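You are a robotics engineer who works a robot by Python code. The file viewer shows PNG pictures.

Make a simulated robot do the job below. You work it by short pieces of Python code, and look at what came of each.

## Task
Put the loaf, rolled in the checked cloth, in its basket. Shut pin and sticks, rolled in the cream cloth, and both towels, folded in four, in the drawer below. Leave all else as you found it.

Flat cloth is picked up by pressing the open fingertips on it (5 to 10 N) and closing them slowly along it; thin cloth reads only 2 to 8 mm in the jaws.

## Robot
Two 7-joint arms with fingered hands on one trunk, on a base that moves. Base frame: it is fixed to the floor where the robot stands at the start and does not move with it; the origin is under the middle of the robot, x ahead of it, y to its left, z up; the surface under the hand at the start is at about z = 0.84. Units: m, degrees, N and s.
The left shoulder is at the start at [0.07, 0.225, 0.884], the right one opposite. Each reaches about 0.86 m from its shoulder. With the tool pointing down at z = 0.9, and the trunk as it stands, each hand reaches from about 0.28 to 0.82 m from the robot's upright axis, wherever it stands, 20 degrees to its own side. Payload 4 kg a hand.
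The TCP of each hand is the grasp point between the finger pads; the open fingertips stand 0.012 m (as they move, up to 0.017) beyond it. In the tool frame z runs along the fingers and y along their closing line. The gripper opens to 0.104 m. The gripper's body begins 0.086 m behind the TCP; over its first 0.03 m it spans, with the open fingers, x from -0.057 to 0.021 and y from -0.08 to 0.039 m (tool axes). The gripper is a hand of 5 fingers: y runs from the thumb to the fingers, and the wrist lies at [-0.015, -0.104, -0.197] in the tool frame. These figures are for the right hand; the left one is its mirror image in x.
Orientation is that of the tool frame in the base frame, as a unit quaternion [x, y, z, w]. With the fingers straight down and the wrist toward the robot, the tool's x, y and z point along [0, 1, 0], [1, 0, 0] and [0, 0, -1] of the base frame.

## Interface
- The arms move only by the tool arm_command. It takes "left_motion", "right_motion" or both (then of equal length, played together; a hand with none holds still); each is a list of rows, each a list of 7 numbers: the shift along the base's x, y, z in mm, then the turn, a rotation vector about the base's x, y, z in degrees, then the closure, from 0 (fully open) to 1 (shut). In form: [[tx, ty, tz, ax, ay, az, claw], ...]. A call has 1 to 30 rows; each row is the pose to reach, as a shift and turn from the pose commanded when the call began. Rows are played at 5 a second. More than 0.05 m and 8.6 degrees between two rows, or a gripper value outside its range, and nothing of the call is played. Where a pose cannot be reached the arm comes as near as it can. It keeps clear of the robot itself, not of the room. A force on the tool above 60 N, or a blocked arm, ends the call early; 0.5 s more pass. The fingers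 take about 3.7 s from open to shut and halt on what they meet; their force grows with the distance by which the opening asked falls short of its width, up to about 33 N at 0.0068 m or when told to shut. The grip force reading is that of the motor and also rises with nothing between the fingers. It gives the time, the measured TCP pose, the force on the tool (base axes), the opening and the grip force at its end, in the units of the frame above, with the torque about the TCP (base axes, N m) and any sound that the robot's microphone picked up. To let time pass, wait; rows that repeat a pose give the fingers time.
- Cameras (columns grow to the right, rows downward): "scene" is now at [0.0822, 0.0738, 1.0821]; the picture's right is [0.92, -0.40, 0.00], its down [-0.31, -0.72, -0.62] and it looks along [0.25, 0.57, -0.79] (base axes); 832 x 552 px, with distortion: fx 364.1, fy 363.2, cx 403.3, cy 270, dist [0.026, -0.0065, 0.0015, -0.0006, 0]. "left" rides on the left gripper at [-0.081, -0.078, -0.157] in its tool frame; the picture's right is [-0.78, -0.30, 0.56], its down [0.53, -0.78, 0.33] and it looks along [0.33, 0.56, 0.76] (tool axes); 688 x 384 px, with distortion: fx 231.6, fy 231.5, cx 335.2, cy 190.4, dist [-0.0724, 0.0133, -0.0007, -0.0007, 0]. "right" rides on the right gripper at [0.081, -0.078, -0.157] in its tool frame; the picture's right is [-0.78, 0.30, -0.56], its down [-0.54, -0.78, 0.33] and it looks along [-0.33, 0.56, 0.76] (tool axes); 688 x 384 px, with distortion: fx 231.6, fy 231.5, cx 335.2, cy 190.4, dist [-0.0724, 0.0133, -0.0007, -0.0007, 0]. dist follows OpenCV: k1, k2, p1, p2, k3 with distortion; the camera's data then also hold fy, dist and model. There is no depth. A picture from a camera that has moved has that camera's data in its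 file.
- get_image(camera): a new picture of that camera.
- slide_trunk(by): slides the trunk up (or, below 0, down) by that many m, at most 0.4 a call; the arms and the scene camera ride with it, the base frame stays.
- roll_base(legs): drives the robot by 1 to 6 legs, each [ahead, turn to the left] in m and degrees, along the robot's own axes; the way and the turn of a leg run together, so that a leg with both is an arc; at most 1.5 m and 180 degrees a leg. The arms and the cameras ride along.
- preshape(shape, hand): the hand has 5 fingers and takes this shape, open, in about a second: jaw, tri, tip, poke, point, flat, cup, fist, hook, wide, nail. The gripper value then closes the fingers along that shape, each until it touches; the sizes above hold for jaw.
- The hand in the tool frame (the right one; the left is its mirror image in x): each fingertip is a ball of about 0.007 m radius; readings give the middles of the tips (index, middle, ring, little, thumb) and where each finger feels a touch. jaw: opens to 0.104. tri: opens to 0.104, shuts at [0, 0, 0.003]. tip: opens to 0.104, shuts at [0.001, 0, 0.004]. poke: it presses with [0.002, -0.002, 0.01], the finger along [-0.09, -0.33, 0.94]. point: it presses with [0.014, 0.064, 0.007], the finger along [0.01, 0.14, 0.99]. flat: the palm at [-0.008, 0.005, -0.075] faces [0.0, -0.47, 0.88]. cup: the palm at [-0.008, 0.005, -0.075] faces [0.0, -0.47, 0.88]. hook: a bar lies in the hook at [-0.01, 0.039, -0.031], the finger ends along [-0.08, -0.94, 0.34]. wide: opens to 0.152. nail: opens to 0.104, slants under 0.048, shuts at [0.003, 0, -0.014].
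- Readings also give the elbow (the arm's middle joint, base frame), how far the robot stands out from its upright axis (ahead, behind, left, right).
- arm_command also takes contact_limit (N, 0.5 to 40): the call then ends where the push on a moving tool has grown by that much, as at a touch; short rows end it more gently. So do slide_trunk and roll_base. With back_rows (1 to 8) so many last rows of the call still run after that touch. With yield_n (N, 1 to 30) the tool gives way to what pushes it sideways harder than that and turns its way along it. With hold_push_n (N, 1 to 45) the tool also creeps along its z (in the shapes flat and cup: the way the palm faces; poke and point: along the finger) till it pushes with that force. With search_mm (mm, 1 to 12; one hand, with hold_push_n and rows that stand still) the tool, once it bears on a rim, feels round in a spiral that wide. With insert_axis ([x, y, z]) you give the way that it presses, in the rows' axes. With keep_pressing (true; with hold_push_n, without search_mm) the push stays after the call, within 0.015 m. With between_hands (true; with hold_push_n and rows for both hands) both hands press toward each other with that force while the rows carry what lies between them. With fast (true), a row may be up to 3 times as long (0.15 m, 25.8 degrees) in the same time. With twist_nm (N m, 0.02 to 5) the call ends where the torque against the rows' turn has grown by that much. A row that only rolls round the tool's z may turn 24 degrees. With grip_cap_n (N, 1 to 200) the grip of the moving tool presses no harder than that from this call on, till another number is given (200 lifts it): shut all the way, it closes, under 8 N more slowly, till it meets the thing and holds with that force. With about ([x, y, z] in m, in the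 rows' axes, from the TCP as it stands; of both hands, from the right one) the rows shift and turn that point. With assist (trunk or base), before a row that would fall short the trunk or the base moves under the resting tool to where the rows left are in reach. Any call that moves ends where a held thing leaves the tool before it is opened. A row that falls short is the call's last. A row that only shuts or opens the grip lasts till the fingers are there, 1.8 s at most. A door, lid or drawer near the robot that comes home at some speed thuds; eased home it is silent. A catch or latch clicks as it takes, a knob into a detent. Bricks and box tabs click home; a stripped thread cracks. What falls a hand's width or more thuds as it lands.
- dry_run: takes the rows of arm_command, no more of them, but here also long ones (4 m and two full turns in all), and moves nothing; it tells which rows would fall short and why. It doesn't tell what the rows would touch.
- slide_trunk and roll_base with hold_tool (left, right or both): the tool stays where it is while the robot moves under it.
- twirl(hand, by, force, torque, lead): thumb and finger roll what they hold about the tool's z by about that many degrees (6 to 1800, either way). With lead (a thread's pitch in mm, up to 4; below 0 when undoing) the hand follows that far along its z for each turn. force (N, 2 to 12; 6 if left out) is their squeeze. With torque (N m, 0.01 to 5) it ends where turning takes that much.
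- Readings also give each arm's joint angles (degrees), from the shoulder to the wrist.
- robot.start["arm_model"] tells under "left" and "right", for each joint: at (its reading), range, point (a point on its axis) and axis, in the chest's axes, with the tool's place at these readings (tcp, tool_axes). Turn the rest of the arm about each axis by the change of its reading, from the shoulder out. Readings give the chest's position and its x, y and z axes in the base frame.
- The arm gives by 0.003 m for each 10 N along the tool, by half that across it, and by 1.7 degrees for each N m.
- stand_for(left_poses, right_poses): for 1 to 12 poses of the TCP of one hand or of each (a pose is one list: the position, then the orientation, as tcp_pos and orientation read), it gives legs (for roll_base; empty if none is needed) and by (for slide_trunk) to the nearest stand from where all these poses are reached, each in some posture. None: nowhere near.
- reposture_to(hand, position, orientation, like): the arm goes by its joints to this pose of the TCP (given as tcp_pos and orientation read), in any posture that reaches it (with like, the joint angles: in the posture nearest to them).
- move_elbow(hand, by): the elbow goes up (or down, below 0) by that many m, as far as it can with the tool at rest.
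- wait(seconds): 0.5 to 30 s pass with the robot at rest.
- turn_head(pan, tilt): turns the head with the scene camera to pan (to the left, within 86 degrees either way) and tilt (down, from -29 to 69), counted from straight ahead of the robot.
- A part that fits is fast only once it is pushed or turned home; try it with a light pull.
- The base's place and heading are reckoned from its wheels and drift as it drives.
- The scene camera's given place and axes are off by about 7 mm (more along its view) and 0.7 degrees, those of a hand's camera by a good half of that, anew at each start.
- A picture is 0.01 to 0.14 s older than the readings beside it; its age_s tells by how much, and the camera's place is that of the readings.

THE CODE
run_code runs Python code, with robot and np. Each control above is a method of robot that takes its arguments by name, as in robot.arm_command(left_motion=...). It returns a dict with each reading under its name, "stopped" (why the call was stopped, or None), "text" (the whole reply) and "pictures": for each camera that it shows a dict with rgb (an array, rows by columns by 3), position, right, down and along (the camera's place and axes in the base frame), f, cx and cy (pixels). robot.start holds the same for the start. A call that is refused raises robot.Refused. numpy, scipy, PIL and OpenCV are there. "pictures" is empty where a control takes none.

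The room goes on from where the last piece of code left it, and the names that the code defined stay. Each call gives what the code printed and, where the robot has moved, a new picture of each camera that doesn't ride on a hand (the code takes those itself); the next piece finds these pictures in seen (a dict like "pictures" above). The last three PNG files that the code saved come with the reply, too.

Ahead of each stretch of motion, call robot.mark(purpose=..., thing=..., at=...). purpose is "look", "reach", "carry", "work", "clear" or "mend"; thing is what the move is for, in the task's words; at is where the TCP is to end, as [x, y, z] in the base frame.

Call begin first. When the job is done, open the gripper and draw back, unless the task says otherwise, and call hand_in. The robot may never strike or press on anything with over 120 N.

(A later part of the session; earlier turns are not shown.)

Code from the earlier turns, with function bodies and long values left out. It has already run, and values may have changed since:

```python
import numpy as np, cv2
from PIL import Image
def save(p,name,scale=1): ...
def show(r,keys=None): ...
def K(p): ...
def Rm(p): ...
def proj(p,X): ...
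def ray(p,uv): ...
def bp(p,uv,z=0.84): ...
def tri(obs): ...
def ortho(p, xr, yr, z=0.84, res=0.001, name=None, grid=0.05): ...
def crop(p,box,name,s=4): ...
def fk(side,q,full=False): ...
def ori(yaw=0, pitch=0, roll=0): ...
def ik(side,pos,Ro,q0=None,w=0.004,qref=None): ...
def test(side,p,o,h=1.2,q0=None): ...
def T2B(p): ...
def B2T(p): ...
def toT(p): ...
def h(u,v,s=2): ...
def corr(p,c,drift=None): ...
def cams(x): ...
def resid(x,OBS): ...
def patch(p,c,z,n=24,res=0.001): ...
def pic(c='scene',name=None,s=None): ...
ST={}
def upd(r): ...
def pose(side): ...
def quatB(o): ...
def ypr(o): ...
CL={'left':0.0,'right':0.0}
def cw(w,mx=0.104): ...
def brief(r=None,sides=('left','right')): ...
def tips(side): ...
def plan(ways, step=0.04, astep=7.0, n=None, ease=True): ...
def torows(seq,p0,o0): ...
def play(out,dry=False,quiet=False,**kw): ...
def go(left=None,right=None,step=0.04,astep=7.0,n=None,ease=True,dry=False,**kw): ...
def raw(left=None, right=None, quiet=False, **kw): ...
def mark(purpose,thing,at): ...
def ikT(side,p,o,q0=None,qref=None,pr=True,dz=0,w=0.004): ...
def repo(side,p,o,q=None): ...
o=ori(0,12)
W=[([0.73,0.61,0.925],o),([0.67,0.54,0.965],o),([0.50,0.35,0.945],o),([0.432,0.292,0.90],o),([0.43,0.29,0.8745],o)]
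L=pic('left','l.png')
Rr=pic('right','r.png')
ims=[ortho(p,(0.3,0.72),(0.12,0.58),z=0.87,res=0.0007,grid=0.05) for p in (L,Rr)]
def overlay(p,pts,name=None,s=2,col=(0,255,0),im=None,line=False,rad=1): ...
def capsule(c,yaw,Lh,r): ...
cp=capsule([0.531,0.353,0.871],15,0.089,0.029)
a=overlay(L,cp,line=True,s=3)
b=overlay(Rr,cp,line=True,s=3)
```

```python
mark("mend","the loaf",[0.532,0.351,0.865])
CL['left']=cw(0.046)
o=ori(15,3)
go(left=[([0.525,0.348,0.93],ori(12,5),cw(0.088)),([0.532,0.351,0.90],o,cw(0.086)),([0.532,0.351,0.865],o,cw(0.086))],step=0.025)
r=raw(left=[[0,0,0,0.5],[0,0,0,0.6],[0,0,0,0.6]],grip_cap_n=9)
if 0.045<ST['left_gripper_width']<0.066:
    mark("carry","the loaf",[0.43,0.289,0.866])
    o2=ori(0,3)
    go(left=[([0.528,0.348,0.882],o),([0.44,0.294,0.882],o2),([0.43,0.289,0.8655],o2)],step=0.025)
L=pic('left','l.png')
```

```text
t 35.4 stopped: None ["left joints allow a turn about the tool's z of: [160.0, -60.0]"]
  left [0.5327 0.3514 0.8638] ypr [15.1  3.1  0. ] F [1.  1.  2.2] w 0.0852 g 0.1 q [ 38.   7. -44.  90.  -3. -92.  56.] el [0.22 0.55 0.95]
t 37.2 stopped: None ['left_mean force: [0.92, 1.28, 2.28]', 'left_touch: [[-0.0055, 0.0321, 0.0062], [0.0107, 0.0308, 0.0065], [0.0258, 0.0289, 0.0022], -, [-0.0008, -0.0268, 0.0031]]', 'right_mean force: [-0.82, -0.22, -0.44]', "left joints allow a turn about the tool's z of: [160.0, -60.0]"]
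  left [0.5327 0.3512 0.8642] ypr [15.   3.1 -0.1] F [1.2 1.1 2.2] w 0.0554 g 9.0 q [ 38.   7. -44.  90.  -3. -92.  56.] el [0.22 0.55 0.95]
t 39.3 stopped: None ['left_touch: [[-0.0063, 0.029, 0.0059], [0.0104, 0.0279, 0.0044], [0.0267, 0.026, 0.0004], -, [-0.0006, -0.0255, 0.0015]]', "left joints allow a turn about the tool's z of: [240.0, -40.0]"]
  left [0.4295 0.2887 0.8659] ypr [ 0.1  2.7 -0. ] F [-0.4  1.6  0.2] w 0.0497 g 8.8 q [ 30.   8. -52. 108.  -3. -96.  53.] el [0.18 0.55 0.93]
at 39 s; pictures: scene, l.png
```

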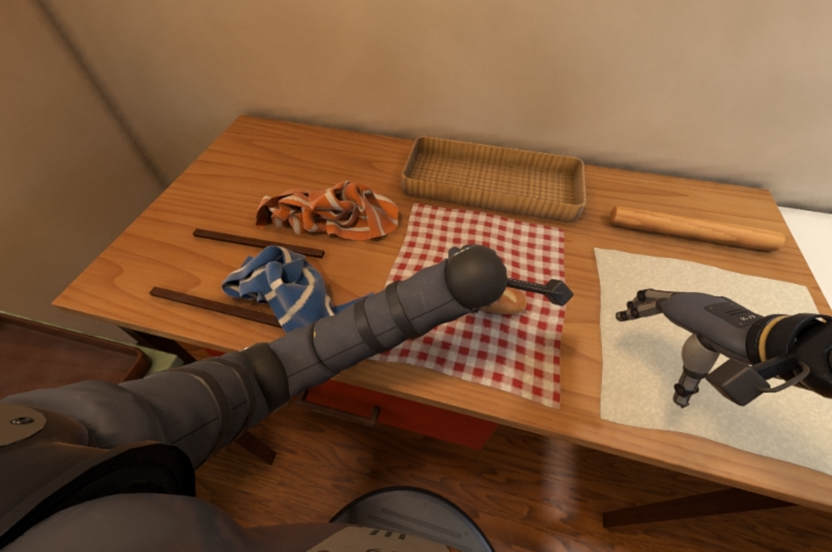

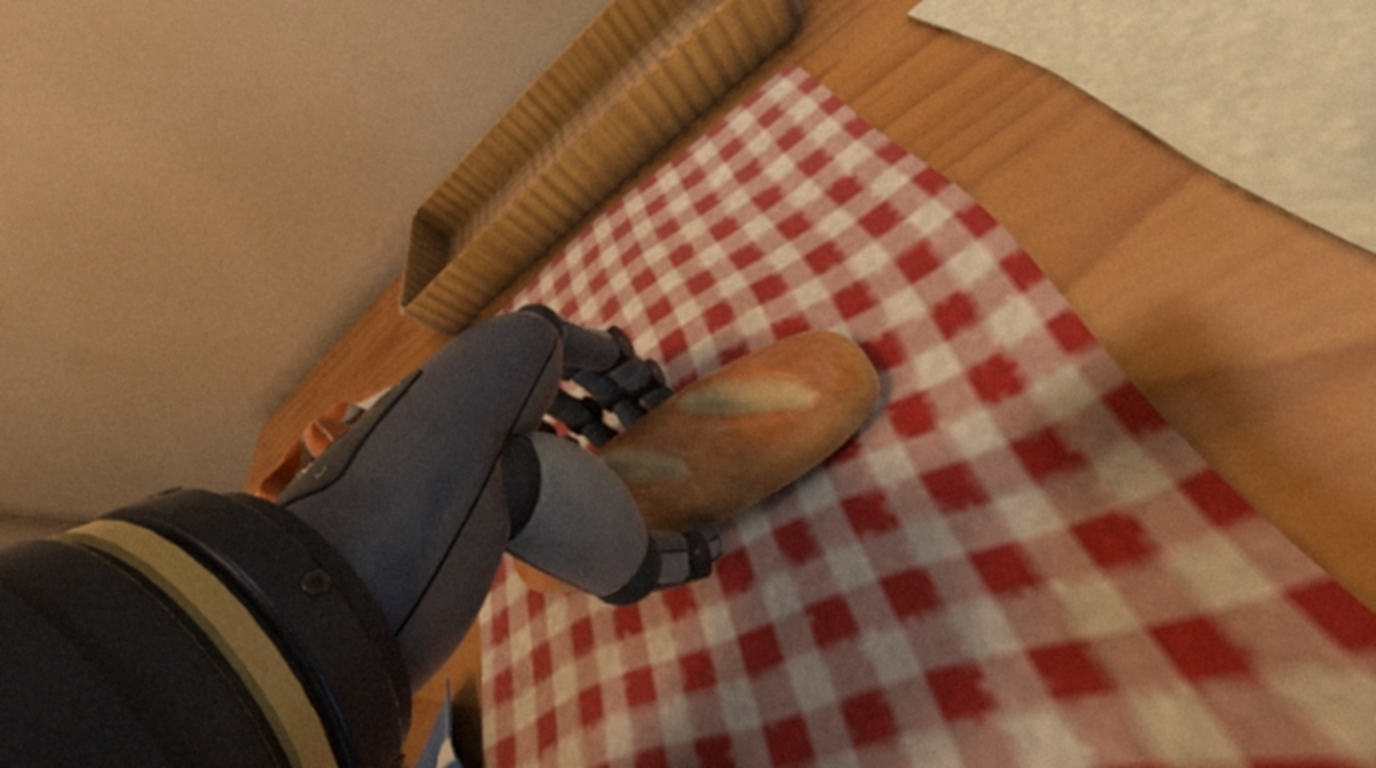

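```python
mark("clear","the loaf",[0.42,0.295,0.93])
raw(left=[[0,0,0,cw(0.058)],[0,0,0,cw(0.08)]],quiet=True)
mark("reach","the checked cloth",[0.29,0.405,0.88])
oL=ori(-20,0);oR=ori(20,0)
go(left=[([0.427,0.291,0.925],ori(-3,3),cw(0.08)),([0.35,0.37,0.925],ori(-15,1),cw(0.06)),([0.293,0.405,0.885],oL,cw(0.045))],
   right=[([0.325,0.08,0.945],ori(24,0),cw(0.085)),([0.305,0.14,0.92],ori(22,0),cw(0.06)),([0.288,0.185,0.885],oR,cw(0.045))],step=0.03)
L=pic('left','l.png');Rr=pic('right','r.png')
ims=[ortho(p,(0.22,0.56),(0.08,0.52),z=0.842,res=0.0007,grid=0.05) for p in (L,Rr)]
Image.fromarray(np.hstack(ims)).save('o1.png')
print(tips('left'),tips('right'))
```

```text
t 43.7 stopped: None ["left joints allow a turn about the tool's z of: [260.0, -30.0]", "right joints allow a turn about the tool's z of: [60.0, -250.0]"]
  left [0.2927 0.4048 0.8848] ypr [-20.4   0.5   0.2] F [0.5 0.6 1.1] w 0.0451 g 0.1 q [ 15.  38. -45. 143.  15. -92.  42.] el [0.09 0.71 0.95]
  right [0.2879 0.1849 0.8848] ypr [20.1  0.1 -0.2] F [ 0.  -0.3  0.3] w 0.0406 g 0.0 q [ 13.  36. -42. 143.  17. -92.  38.] el [ 0.07 -0.11  0.94]
[[0.3179 0.389  0.8814]
 [0.3247 0.4039 0.8817]
 [0.3307 0.4194 0.8852]
 [0.3368 0.4334 0.8968]
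 [0.2645 0.4164 0.8819]] [[0.3112 0.1997 0.8821]
 [0.3178 0.1844 0.8821]
 [0.3256 0.1694 0.8848]
 [0.3327 0.1557 0.8971]
 [0.2649 0.1771 0.883 ]]
at 44 s; pictures: scene, l.png, r.png, o1.png
```

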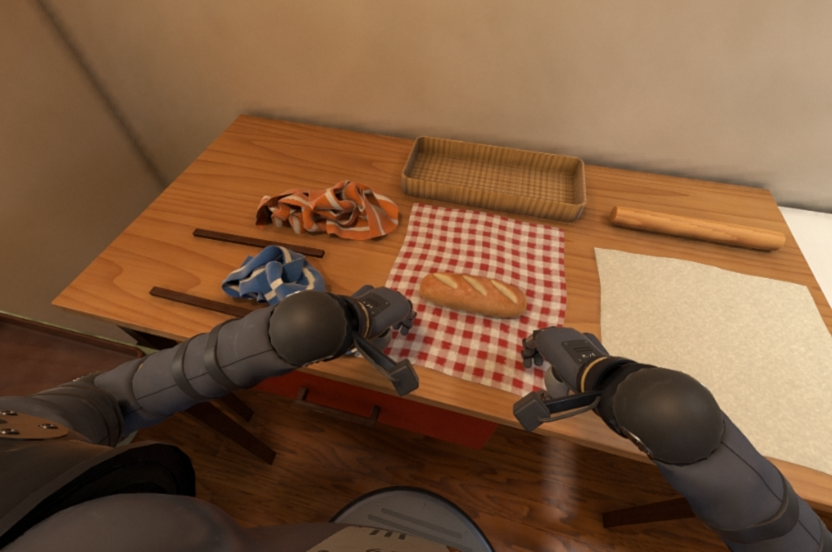

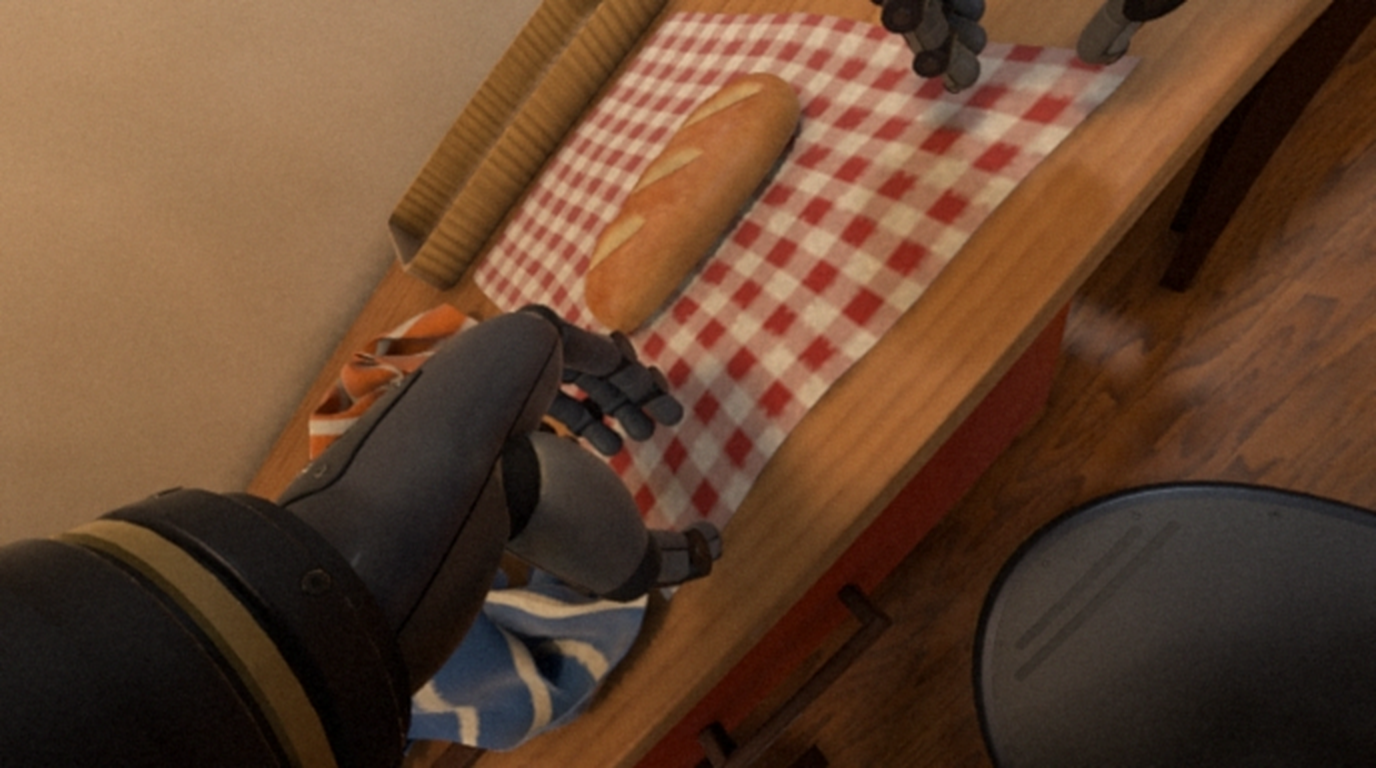

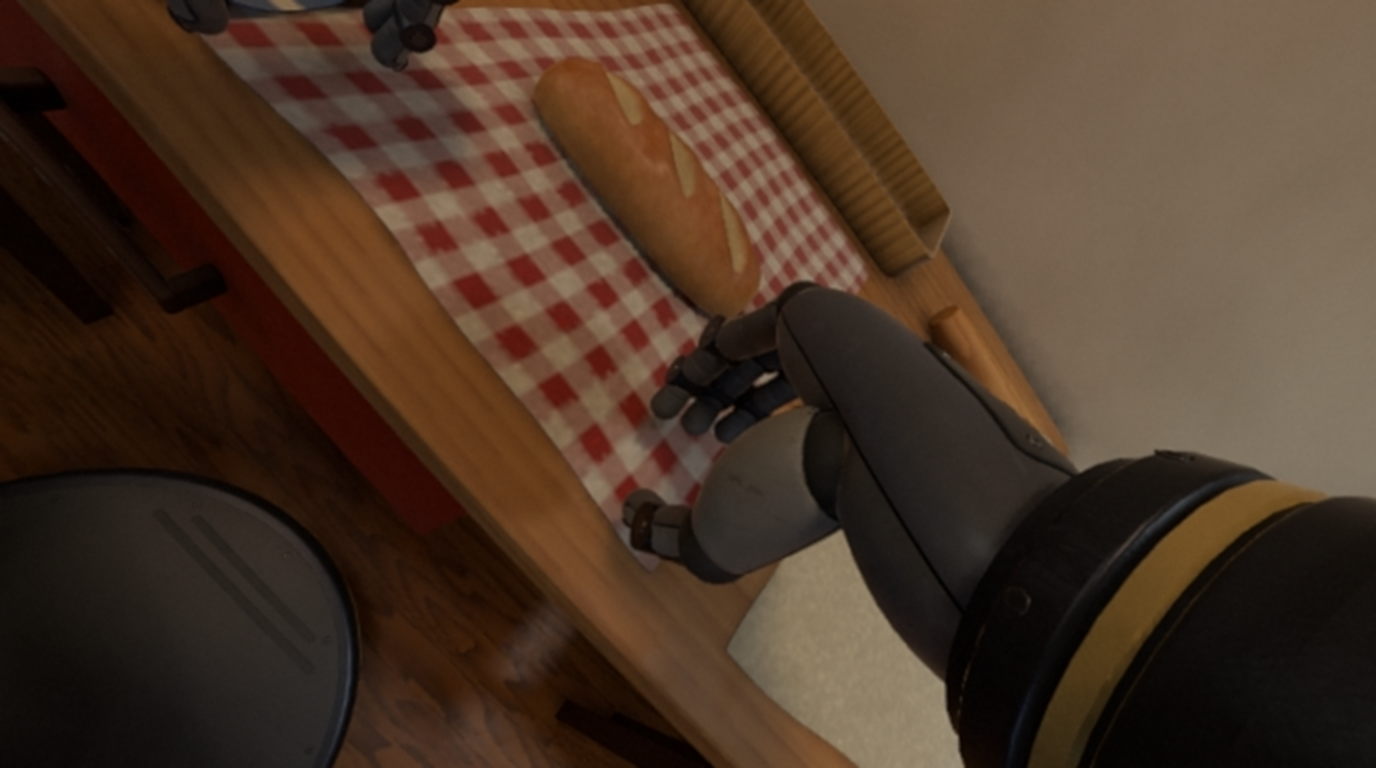

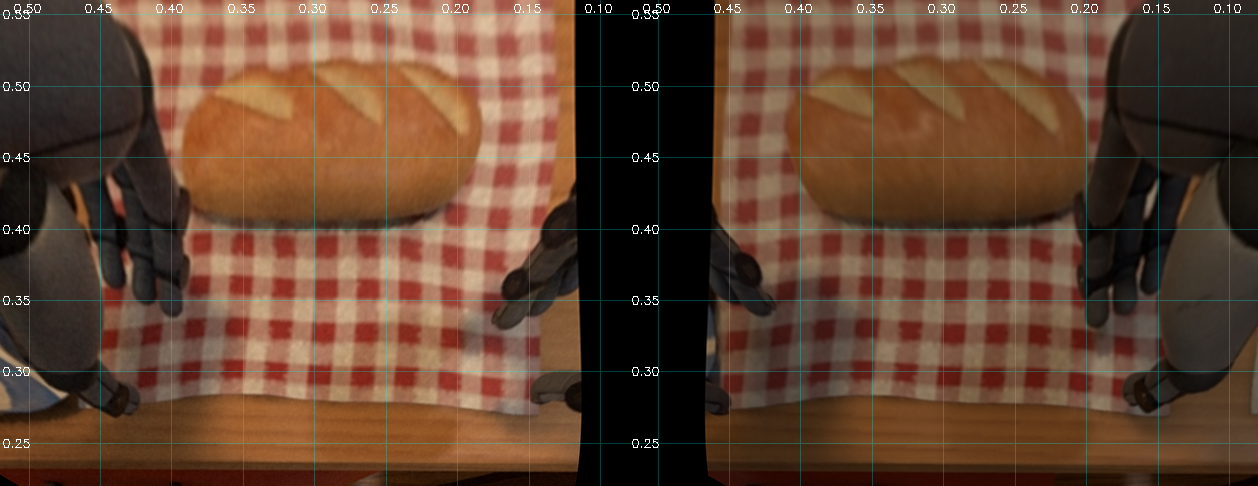

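```python
go(left=[([0.305,0.405,0.857],oL,cw(0.042))],right=[([0.297,0.185,0.857],oR,cw(0.045))],step=0.015)
c0=CL['left'];c1=CL['right']
r=raw(left=[[0,0,0,c0]]*3,right=[[0,0,0,c1]]*3,hold_push_n=6,grip_cap_n=20)
print(tips('left'),tips('right'))
```

```text
t 45.0 stopped: None ["left joints allow a turn about the tool's z of: [250.0, -60.0]", "right joints allow a turn about the tool's z of: [70.0, -250.0]"]
  left [0.3051 0.4051 0.8574] ypr [-19.9   0.1  -0.1] F [-0.2  1.3 -0.5] w 0.0427 g 0.1 q [ 13.  38. -45. 138.  14. -86.  42.] el [0.08 0.72 0.94]
  right [0.2965 0.1853 0.8567] ypr [19.8 -0.1  0.1] F [-0.4 -0.2 -0.1] w 0.0442 g 0.1 q [ 10.  37. -42. 139.  14. -86.  37.] el [ 0.05 -0.11  0.94]
t 46.1 stopped: None ['left_mean force: [0.24, 1.18, 2.94]', 'right_mean force: [0.51, -0.55, 2.09]', 'right_touch: [-, -, -, -, [0.0044, -0.0341, 0.012]]', "left joints allow a turn about the tool's z of: [250.0, -70.0]", "right joints allow a turn about the tool's z of: [70.0, -250.0]"]
  left [0.3056 0.405  0.8522] ypr [-19.9  -0.1  -0.1] F [0.5 0.7 5. ] w 0.0427 g 0.1 q [ 13.  38. -46. 138.  14. -85.  42.] el [0.08 0.72 0.94]
  right [0.2967 0.1858 0.8519] ypr [20.   0.3  0.2] F [ 0.2 -0.9  5. ] w 0.0444 g 0.0 q [ 10.  37. -43. 138.  14. -84.  37.] el [ 0.05 -0.11  0.94]
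[[0.3295 0.3898 0.8478]
 [0.3351 0.4057 0.8484]
 [0.3423 0.4208 0.8526]
 [0.3484 0.434  0.8648]
 [0.2781 0.4145 0.8489]] [[0.3218 0.2014 0.8481]
 [0.3276 0.1857 0.8482]
 [0.3343 0.1702 0.8518]
 [0.3415 0.1565 0.864 ]
 [0.2679 0.1748 0.8488]]
at 46 s; pictures: scene
```

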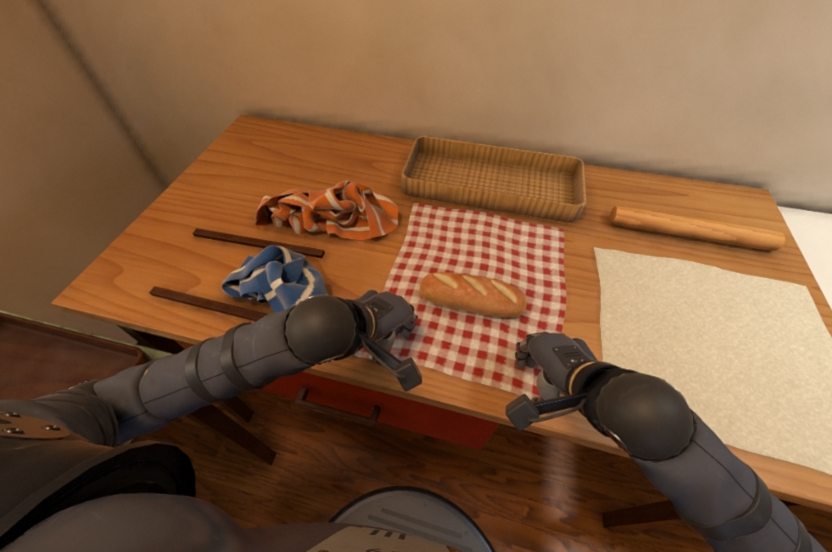

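```python
mark("work","the checked cloth",[0.305,0.405,0.852])
cs=list(np.linspace(0.63,1,8))+[1,1]
r=raw(left=[[0,0,0,c] for c in cs],right=[[0,0,0,c] for c in cs],hold_push_n=6)
L=pic('left','l.png');Rr=pic('right','r.png')
```

```text
t 50.4 stopped: None ['left_mean force: [0.46, 0.45, 5.84]', 'right_mean force: [0.63, -0.11, 5.97]', "left joints allow a turn about the tool's z of: [250.0, -70.0]", "right joints allow a turn about the tool's z of: [70.0, -250.0]"]
  left [0.3045 0.4053 0.852 ] ypr [-19.9  -0.1  -0.1] F [-0.5 -0.6  6.3] w 0.0072 g 19.8 q [ 13.  38. -46. 138.  13. -86.  42.] el [0.08 0.72 0.94]
  right [0.2969 0.1854 0.8516] ypr [20.   0.4  0.1] F [ 0.7 -1.2  7.1] w 0.0077 g 19.7 q [ 10.  37. -42. 138.  14. -84.  37.] el [ 0.05 -0.11  0.94]
at 51 s; pictures: scene, l.png, r.png
```

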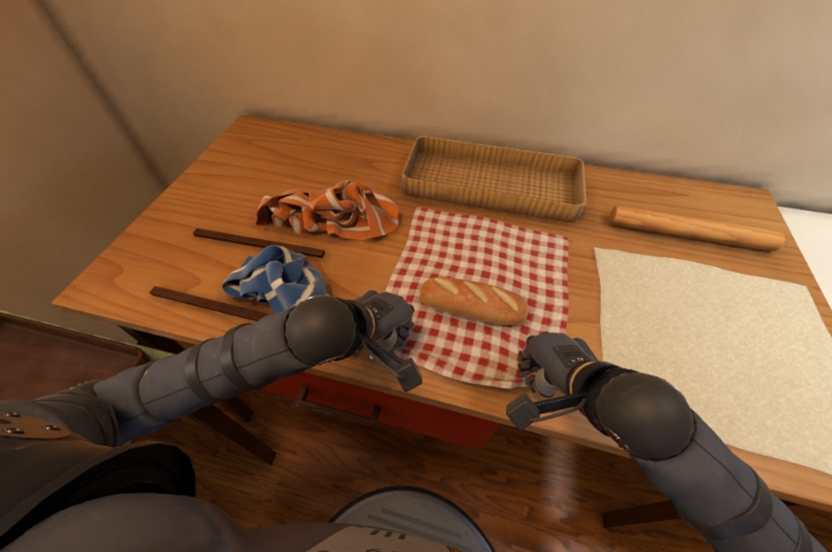

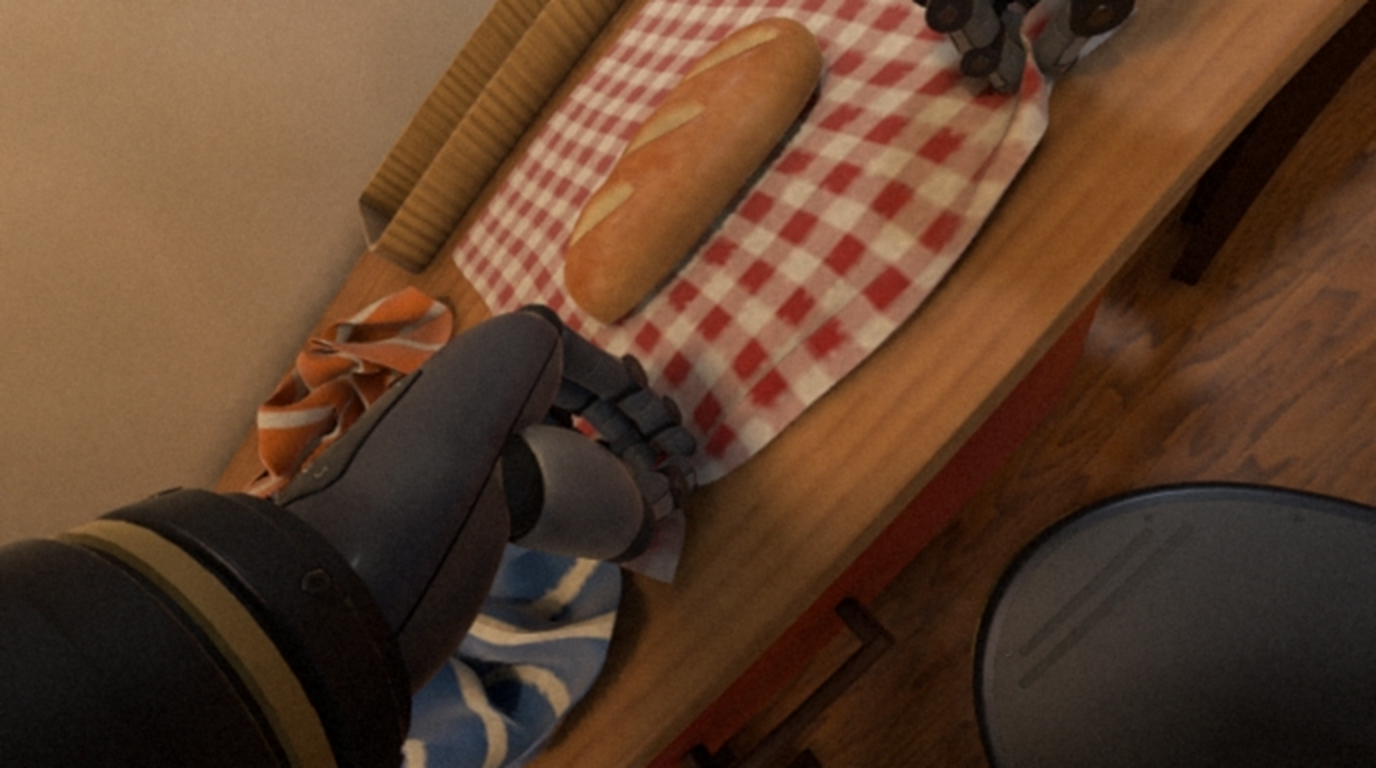

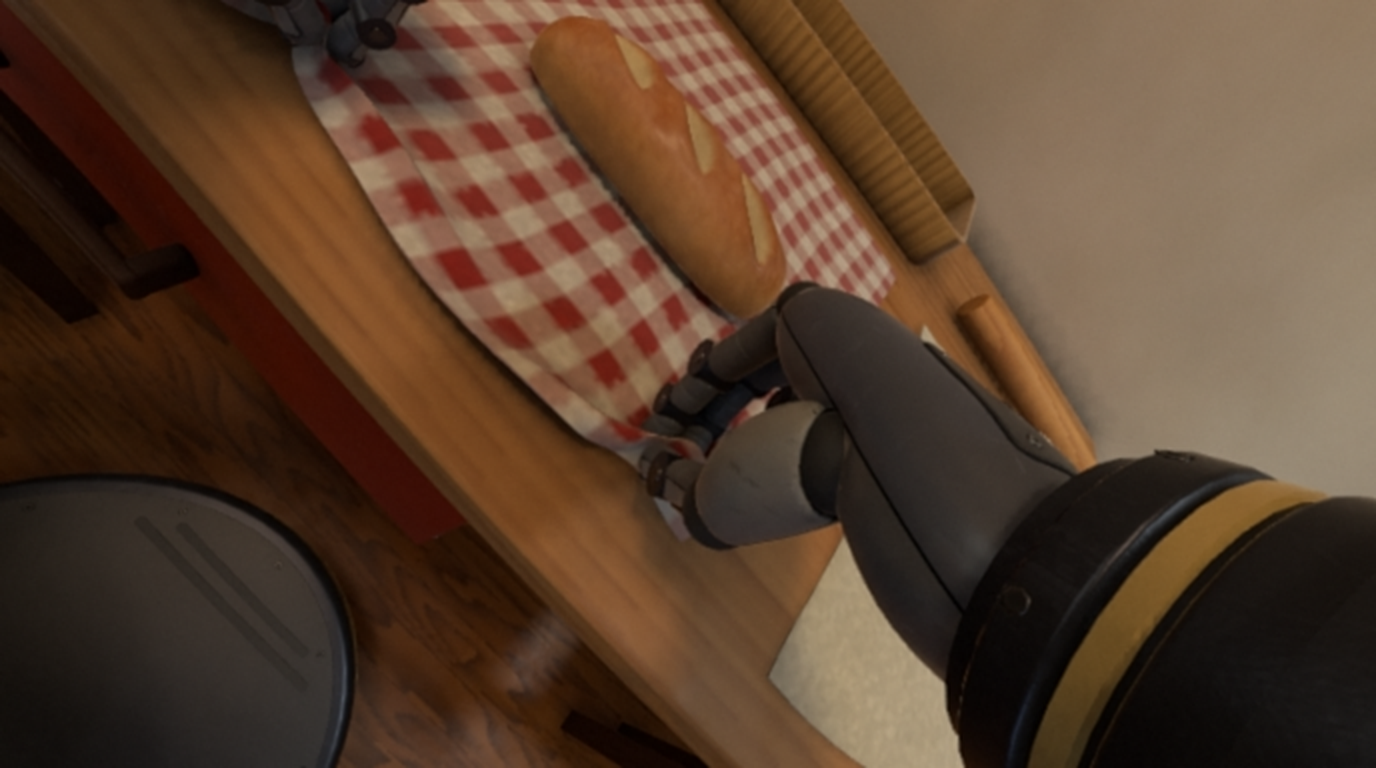

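```python
qL=ST['left_joint angles'];qR=ST['right_joint angles']
ikT('left',[0.268,0.407,0.862],ori(-22,-8),qL,qL)
ikT('right',[0.265,0.183,0.862],ori(22,-8),qR,qR)
ikT('left',[0.335,0.407,0.934],ori(-20,-8),qL,qL)
ikT('left',[0.445,0.407,0.904],ori(-20,-20),qL,qL)
PALM={'right':np.array([-0.008,0.005,-0.075]),'left':np.array([0.008,0.005,-0.075])}
FD=np.array([0,0.882,0.471]);FN=np.array([0,-0.471,0.882])
def flatpose(side,c,along,yaw=0,pitch=28):
    o=ori(yaw,pitch);return np.array(c)-o@(PALM[side]+FD*along),o
for yaw in (0,15,25):
  for u,al in ((0.405,0.10),(0.52,-0.015),(0.64,0.03)):
    p,o=flatpose('right',[u,0.295,0.905],al,yaw);ikT('right',p,o,qR)
```

```text
left [0.268 0.407 0.862] [ 15.  37. -46. 141.  20. -96.  41.] err 0.000 0.0 elbow [0.09 0.71 0.94]
right [0.265 0.183 0.862] [ 13.  35. -43. 141.  21. -96.  36.] err 0.000 0.0 elbow [ 0.07 -0.11  0.94]
left [0.335 0.407 0.934] [  31.   31.  -39.  135.   34. -107.   40.] err 0.000 0.0 elbow [0.17 0.68 0.96]
left [0.445 0.407 0.904] [  43.   22.  -39.  101.   39. -104.   26.] err 0.000 0.0 elbow [0.23 0.63 0.99]
right [0.336 0.303 0.837] [ -7.   6. -52. 119. -52. -67.  52.] err 0.000 0.1 elbow [-0.04  0.06  0.88]
right [0.566 0.303 0.836] [ 23.  -3. -38.  84. -32. -54.  49.] err 0.000 0.0 elbow [0.14 0.1  0.91]
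right [0.641 0.303 0.836] [ 36.  -5. -37.  64. -29. -46.  52.] err 0.000 0.1 elbow [0.2  0.12 0.95]
right [0.336 0.285 0.837] [-19.   3. -34. 125. -27. -45.  20.] err 0.000 0.0 elbow [-0.1   0.07  0.89]
right [0.562 0.315 0.836] [ 21.  -2. -32.  86. -13. -43.  24.] err 0.000 0.0 elbow [0.13 0.09 0.9 ]
right [0.639 0.303 0.836] [ 33.  -3. -29.  67.  -7. -35.  22.] err 0.000 0.0 elbow [0.19 0.1  0.94]
right [0.339 0.273 0.837] [-15.  12. -32. 127.  -8. -44.  11.] err 0.000 0.0 elbow [-0.07  0.02  0.89]
right [0.558 0.322 0.836] [ 23.   3. -34.  86.   4. -40.  12.] err 0.000 0.0 elbow [0.14 0.07 0.91]
right [0.637 0.303 0.836] [ 36.   2. -33.  67.  15. -32.   6.] err 0.000 0.0 elbow [0.2  0.07 0.95]
at 51 s; pictures: none, as the robot has not moved
```

```python
mark("work","the checked cloth",[0.45,0.409,0.905])
def both(pts,vL,vR,yaw=20):
    Lw=[([a[0],vL,a[1]],ori(-yaw,a[2])) for a in pts];Rw=[([a[0],vR,a[1]],ori(yaw,a[2])) for a in pts];return Lw,Rw
Lw,Rw=both([(0.295,0.860,-2),(0.270,0.866,-8),(0.297,0.912,-8),(0.340,0.934,-10),(0.378,0.930,-12)],0.409,0.182)
r=go(left=Lw,right=Rw,step=0.014)
L=pic('left','l.png');Rr=pic('right','r.png')
```

```text
t 54.2 stopped: None ["left joints allow a turn about the tool's z of: [220.0, -120.0]", "right joints allow a turn about the tool's z of: [120.0, -210.0]"]
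  left [0.3787 0.409  0.9269] ypr [-19.9 -12.   -0. ] F [-1.2  0.3 -0.5] w 0.0043 g 20.6 q [  39.   32.  -43.  123.   40. -103.   39.] el [0.2  0.68 0.99]
  right [0.3782 0.1818 0.9267] ypr [ 20.  -12.3  -0. ] F [-1.2  2.8 -0.7] w 0.0043 g 19.8 q [  38.   30.  -41.  122.   40. -103.   35.] el [ 0.19 -0.08  0.98]
at 54 s; pictures: scene, l.png, r.png
```

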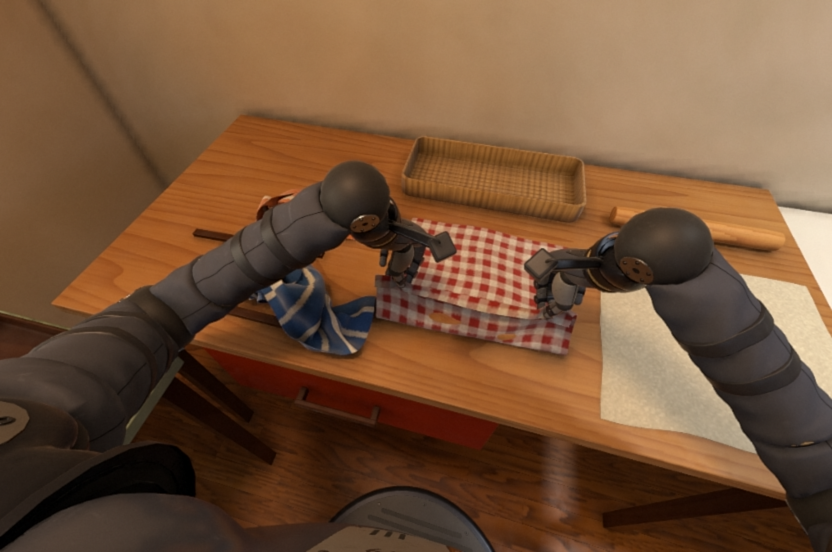

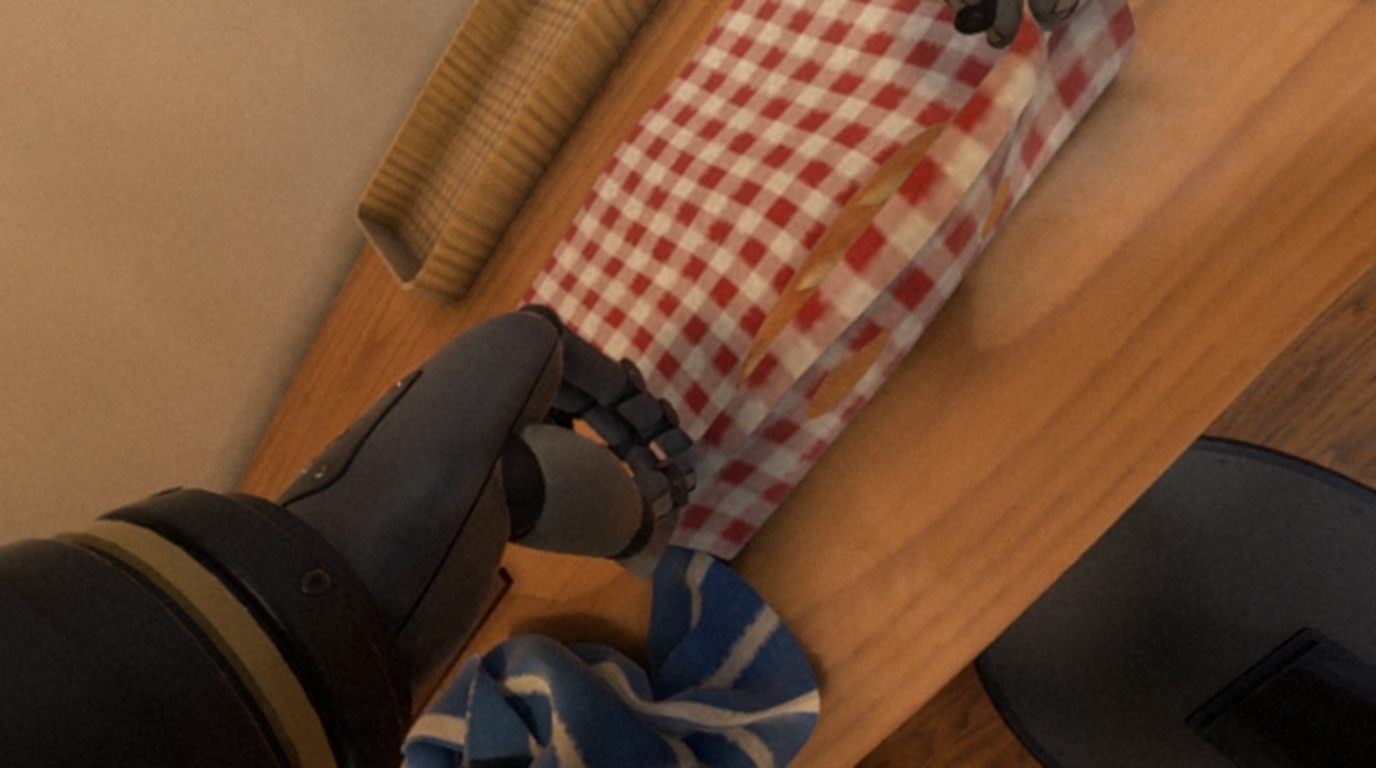

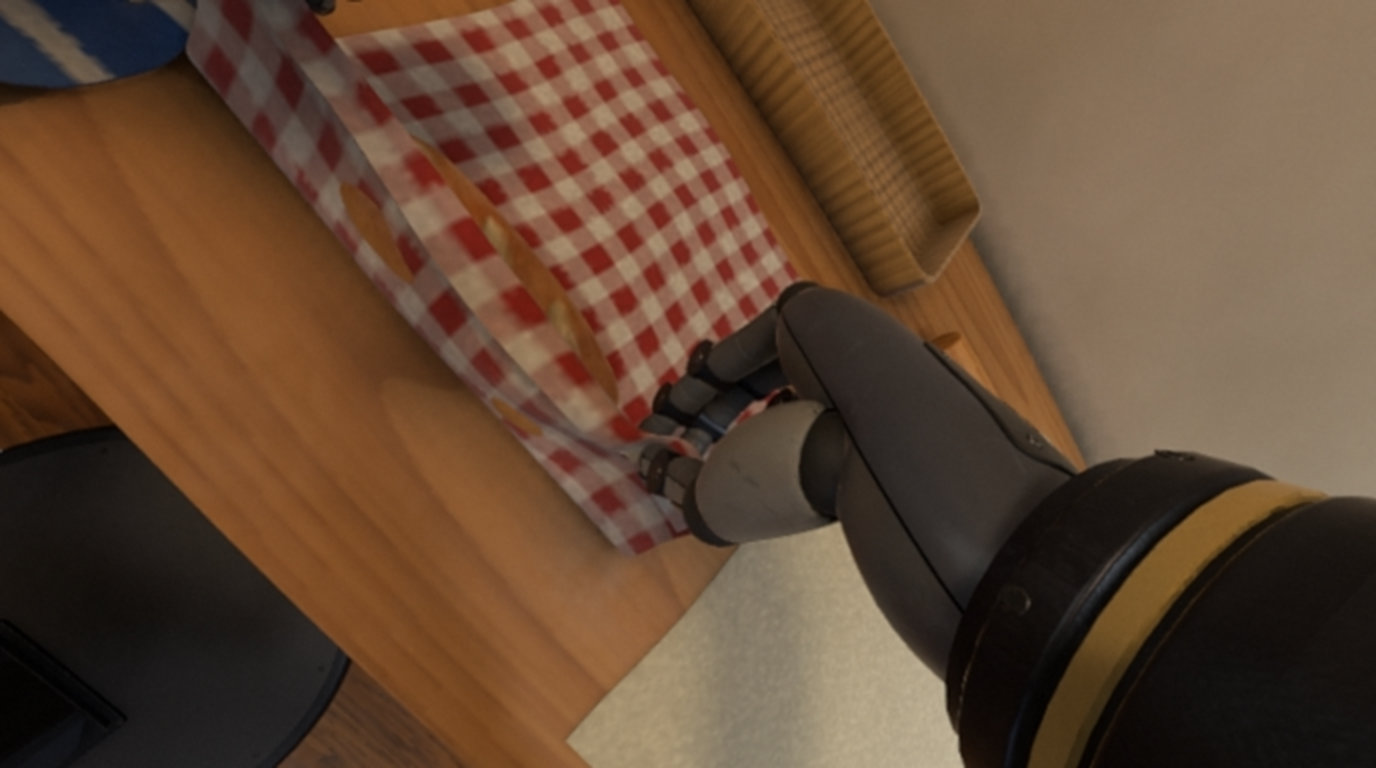

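```python
Lw,Rw=both([(0.43,0.922,-20),(0.455,0.90,-26),(0.458,0.885,-28)],0.409,0.183,yaw=22)
go(left=Lw,right=Rw,dry=True)
r=go(left=Lw,right=Rw,step=0.014)
L=pic('left','l.png');Rr=pic('right','r.png');S=pic()
crop(S,(340,180,640,380),'c.png',4)
```

```text
4 rows; every row is in reach
left fingertips at the last pose, as now bent (base frame): [[0.37, 0.49, 0.876], [0.369, 0.505, 0.88], [0.371, 0.521, 0.883], [0.381, 0.535, 0.893], [0.361, 0.495, 0.886]]
right fingertips at the last pose, as now bent (base frame): [[0.412, 0.284, 0.877], [0.421, 0.269, 0.878], [0.427, 0.253, 0.883], [0.443, 0.244, 0.893], [0.407, 0.275, 0.886]]
t 56.9 stopped: None ["left joints allow a turn about the tool's z of: [100.0, -120.0]", "right joints allow a turn about the tool's z of: [120.0, -100.0]"]
  left [0.4578 0.4089 0.8849] ypr [-21.8 -28.1   0.2] F [-2.3  1.4  1.2] w 0.0041 g 20.1 q [  50.   22.  -47.   90.   46. -102.   24.] el [0.25 0.63 1.01]
  right [0.4577 0.1837 0.885 ] ypr [ 21.8 -28.1   0.2] F [ 0.3  2.2 -1.6] w 0.0036 g 20.9 q [  50.   19.  -46.   88.   45. -102.   21.] el [ 0.24 -0.02  1.01]
at 57 s; pictures: scene, l.png, r.png, c.png
```

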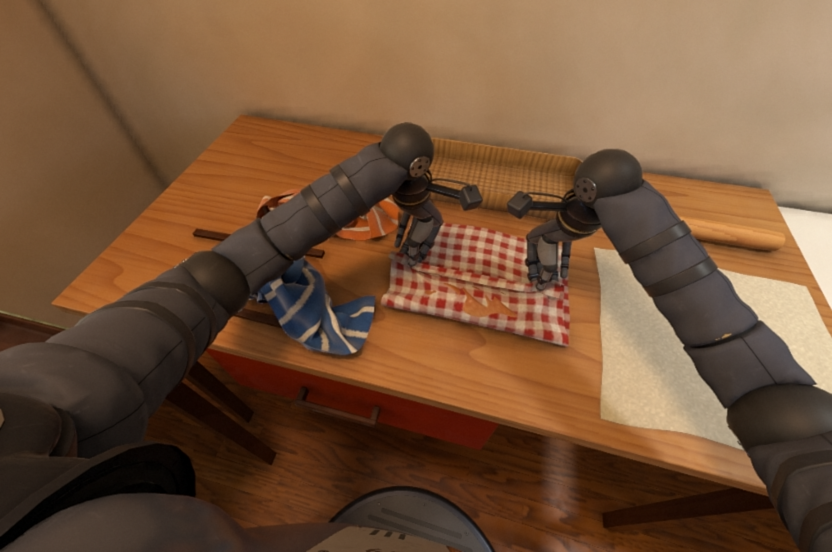

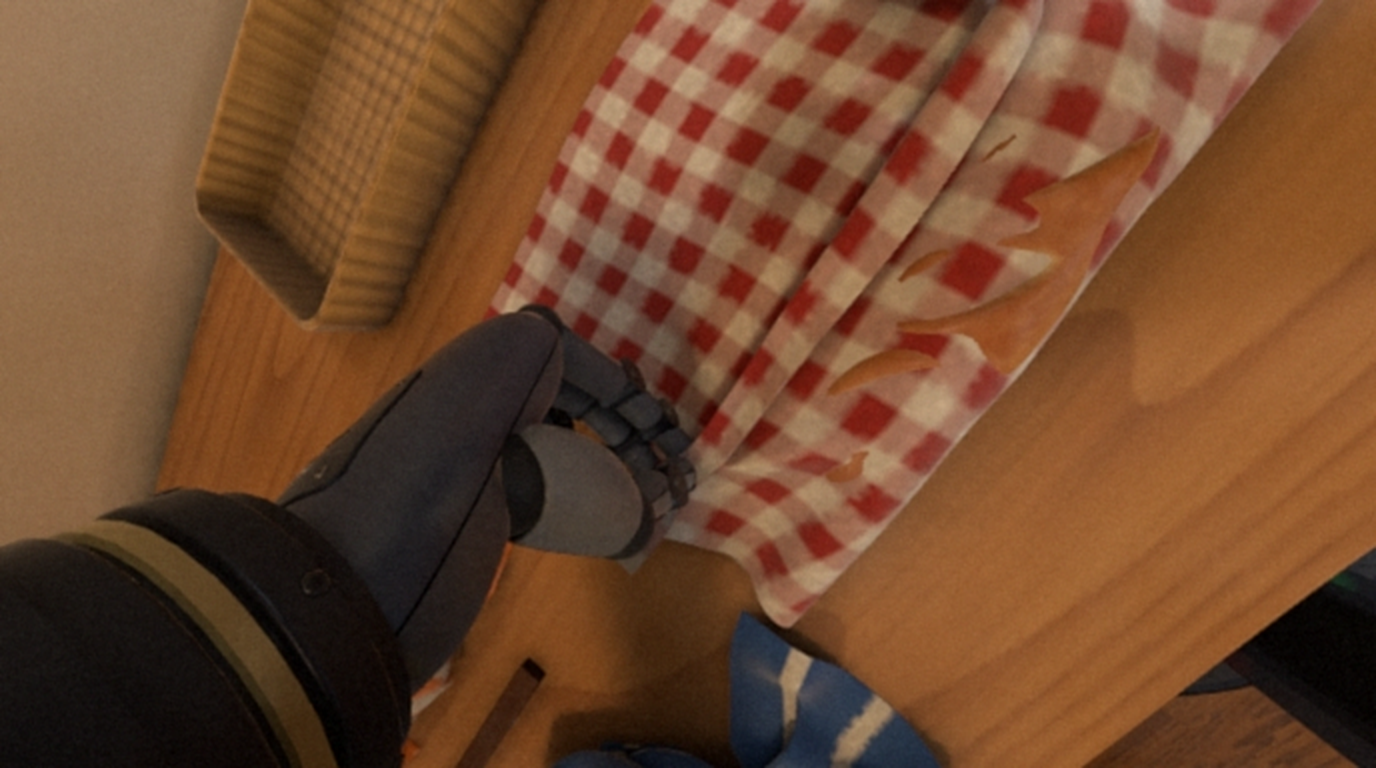

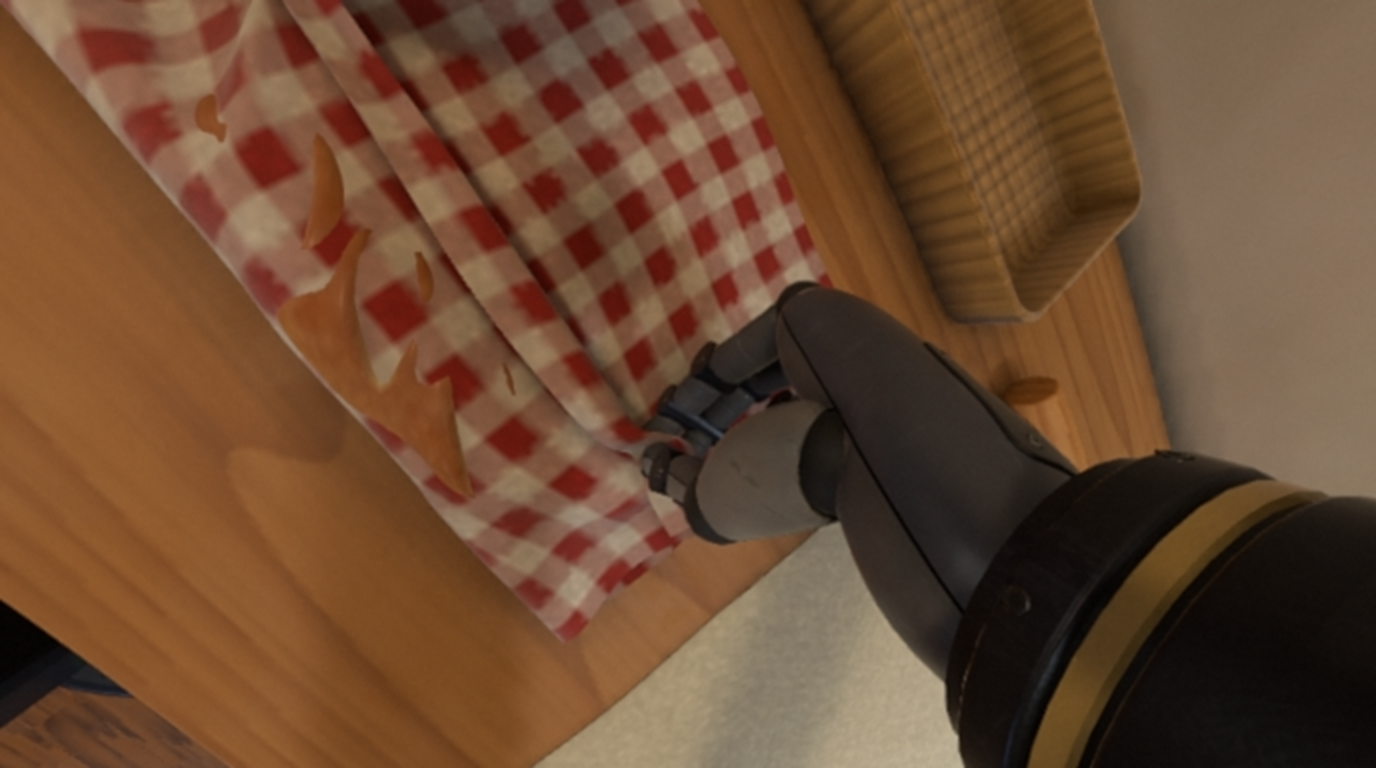

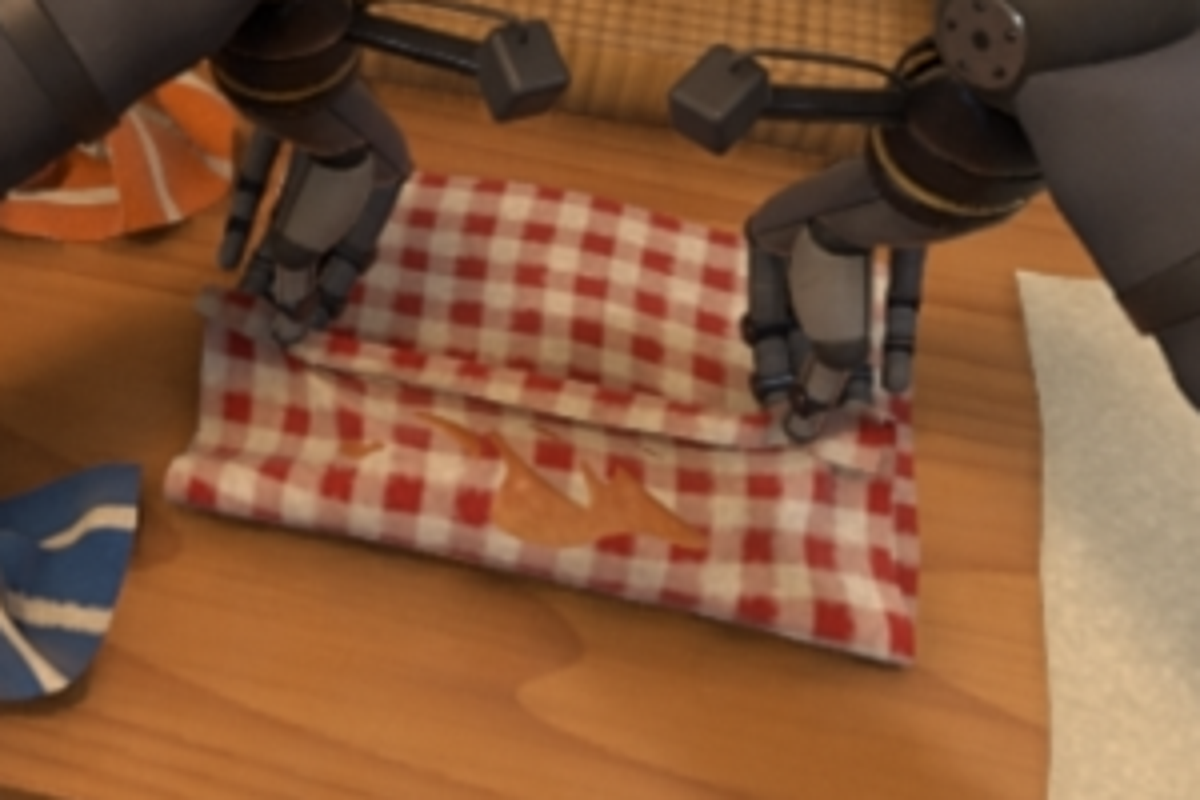

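```python
import matplotlib
matplotlib.use('Agg')
import matplotlib.pyplot as plt
def sweep(ps,xr,yr,zs,res=0.002,win=9):
    sc=[]
    for z in zs:
        ims=[ortho(p,xr,yr,z=z,res=res,grid=0).astype(np.float32) for p in ps]
        g=[i[...,1] for i in ims];val=[i.sum(2)>0 for i in ims]
        f=lambda a:cv2.GaussianBlur(a,(0,0),win/3)
        N=[]
        for a in range(len(g)):
            for b in range(a):
                ma,mb=f(g[a]),f(g[b]);n=(f(g[a]*g[b])-ma*mb)/np.sqrt((f(g[a]**2)-ma**2+6)*(f(g[b]**2)-mb**2+6))
                N.append(np.where(val[a]&val[b],np.maximum(n,0),0))
        sc.append(np.mean(N,0))
    sc=np.array(sc);return np.array(zs)[sc.argmax(0)],sc.max(0)
def hplot(ps,xr,yr,zs,name='h.png',res=0.002,win=9,vs=(),th=0.2):
    H,Q=sweep(ps,xr,yr,zs,res,win)
    fig,ax=plt.subplots(1,2,figsize=(16,7))
    m=ax[0].imshow(np.where(Q>th,H,np.nan),extent=[yr[1],yr[0],xr[0],xr[1]],cmap='turbo');plt.colorbar(m)
    xs=np.arange(xr[1],xr[0],-res)
    for v in vs:
        j=int((yr[1]-v)/res);k=Q[:,j]>th;ax[1].plot(xs[k],H[k,j],'.',label=str(v))
    ax[1].set_aspect('equal');ax[1].grid();ax[1].legend();plt.tight_layout();plt.savefig(name,dpi=85);plt.close();return H,Q
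H,Q=hplot([L,Rr,S],(0.33,0.66),(0.1,0.5),np.arange(0.83,0.93,0.002),vs=(0.19,0.25,0.29,0.33,0.39))
```

```text
Traceback (most recent call last):
  File "code24", line 2, in <module>
    import matplotlib
ModuleNotFoundError: No module named 'matplotlib'
at 57 s; pictures: none, as the robot has not moved
```

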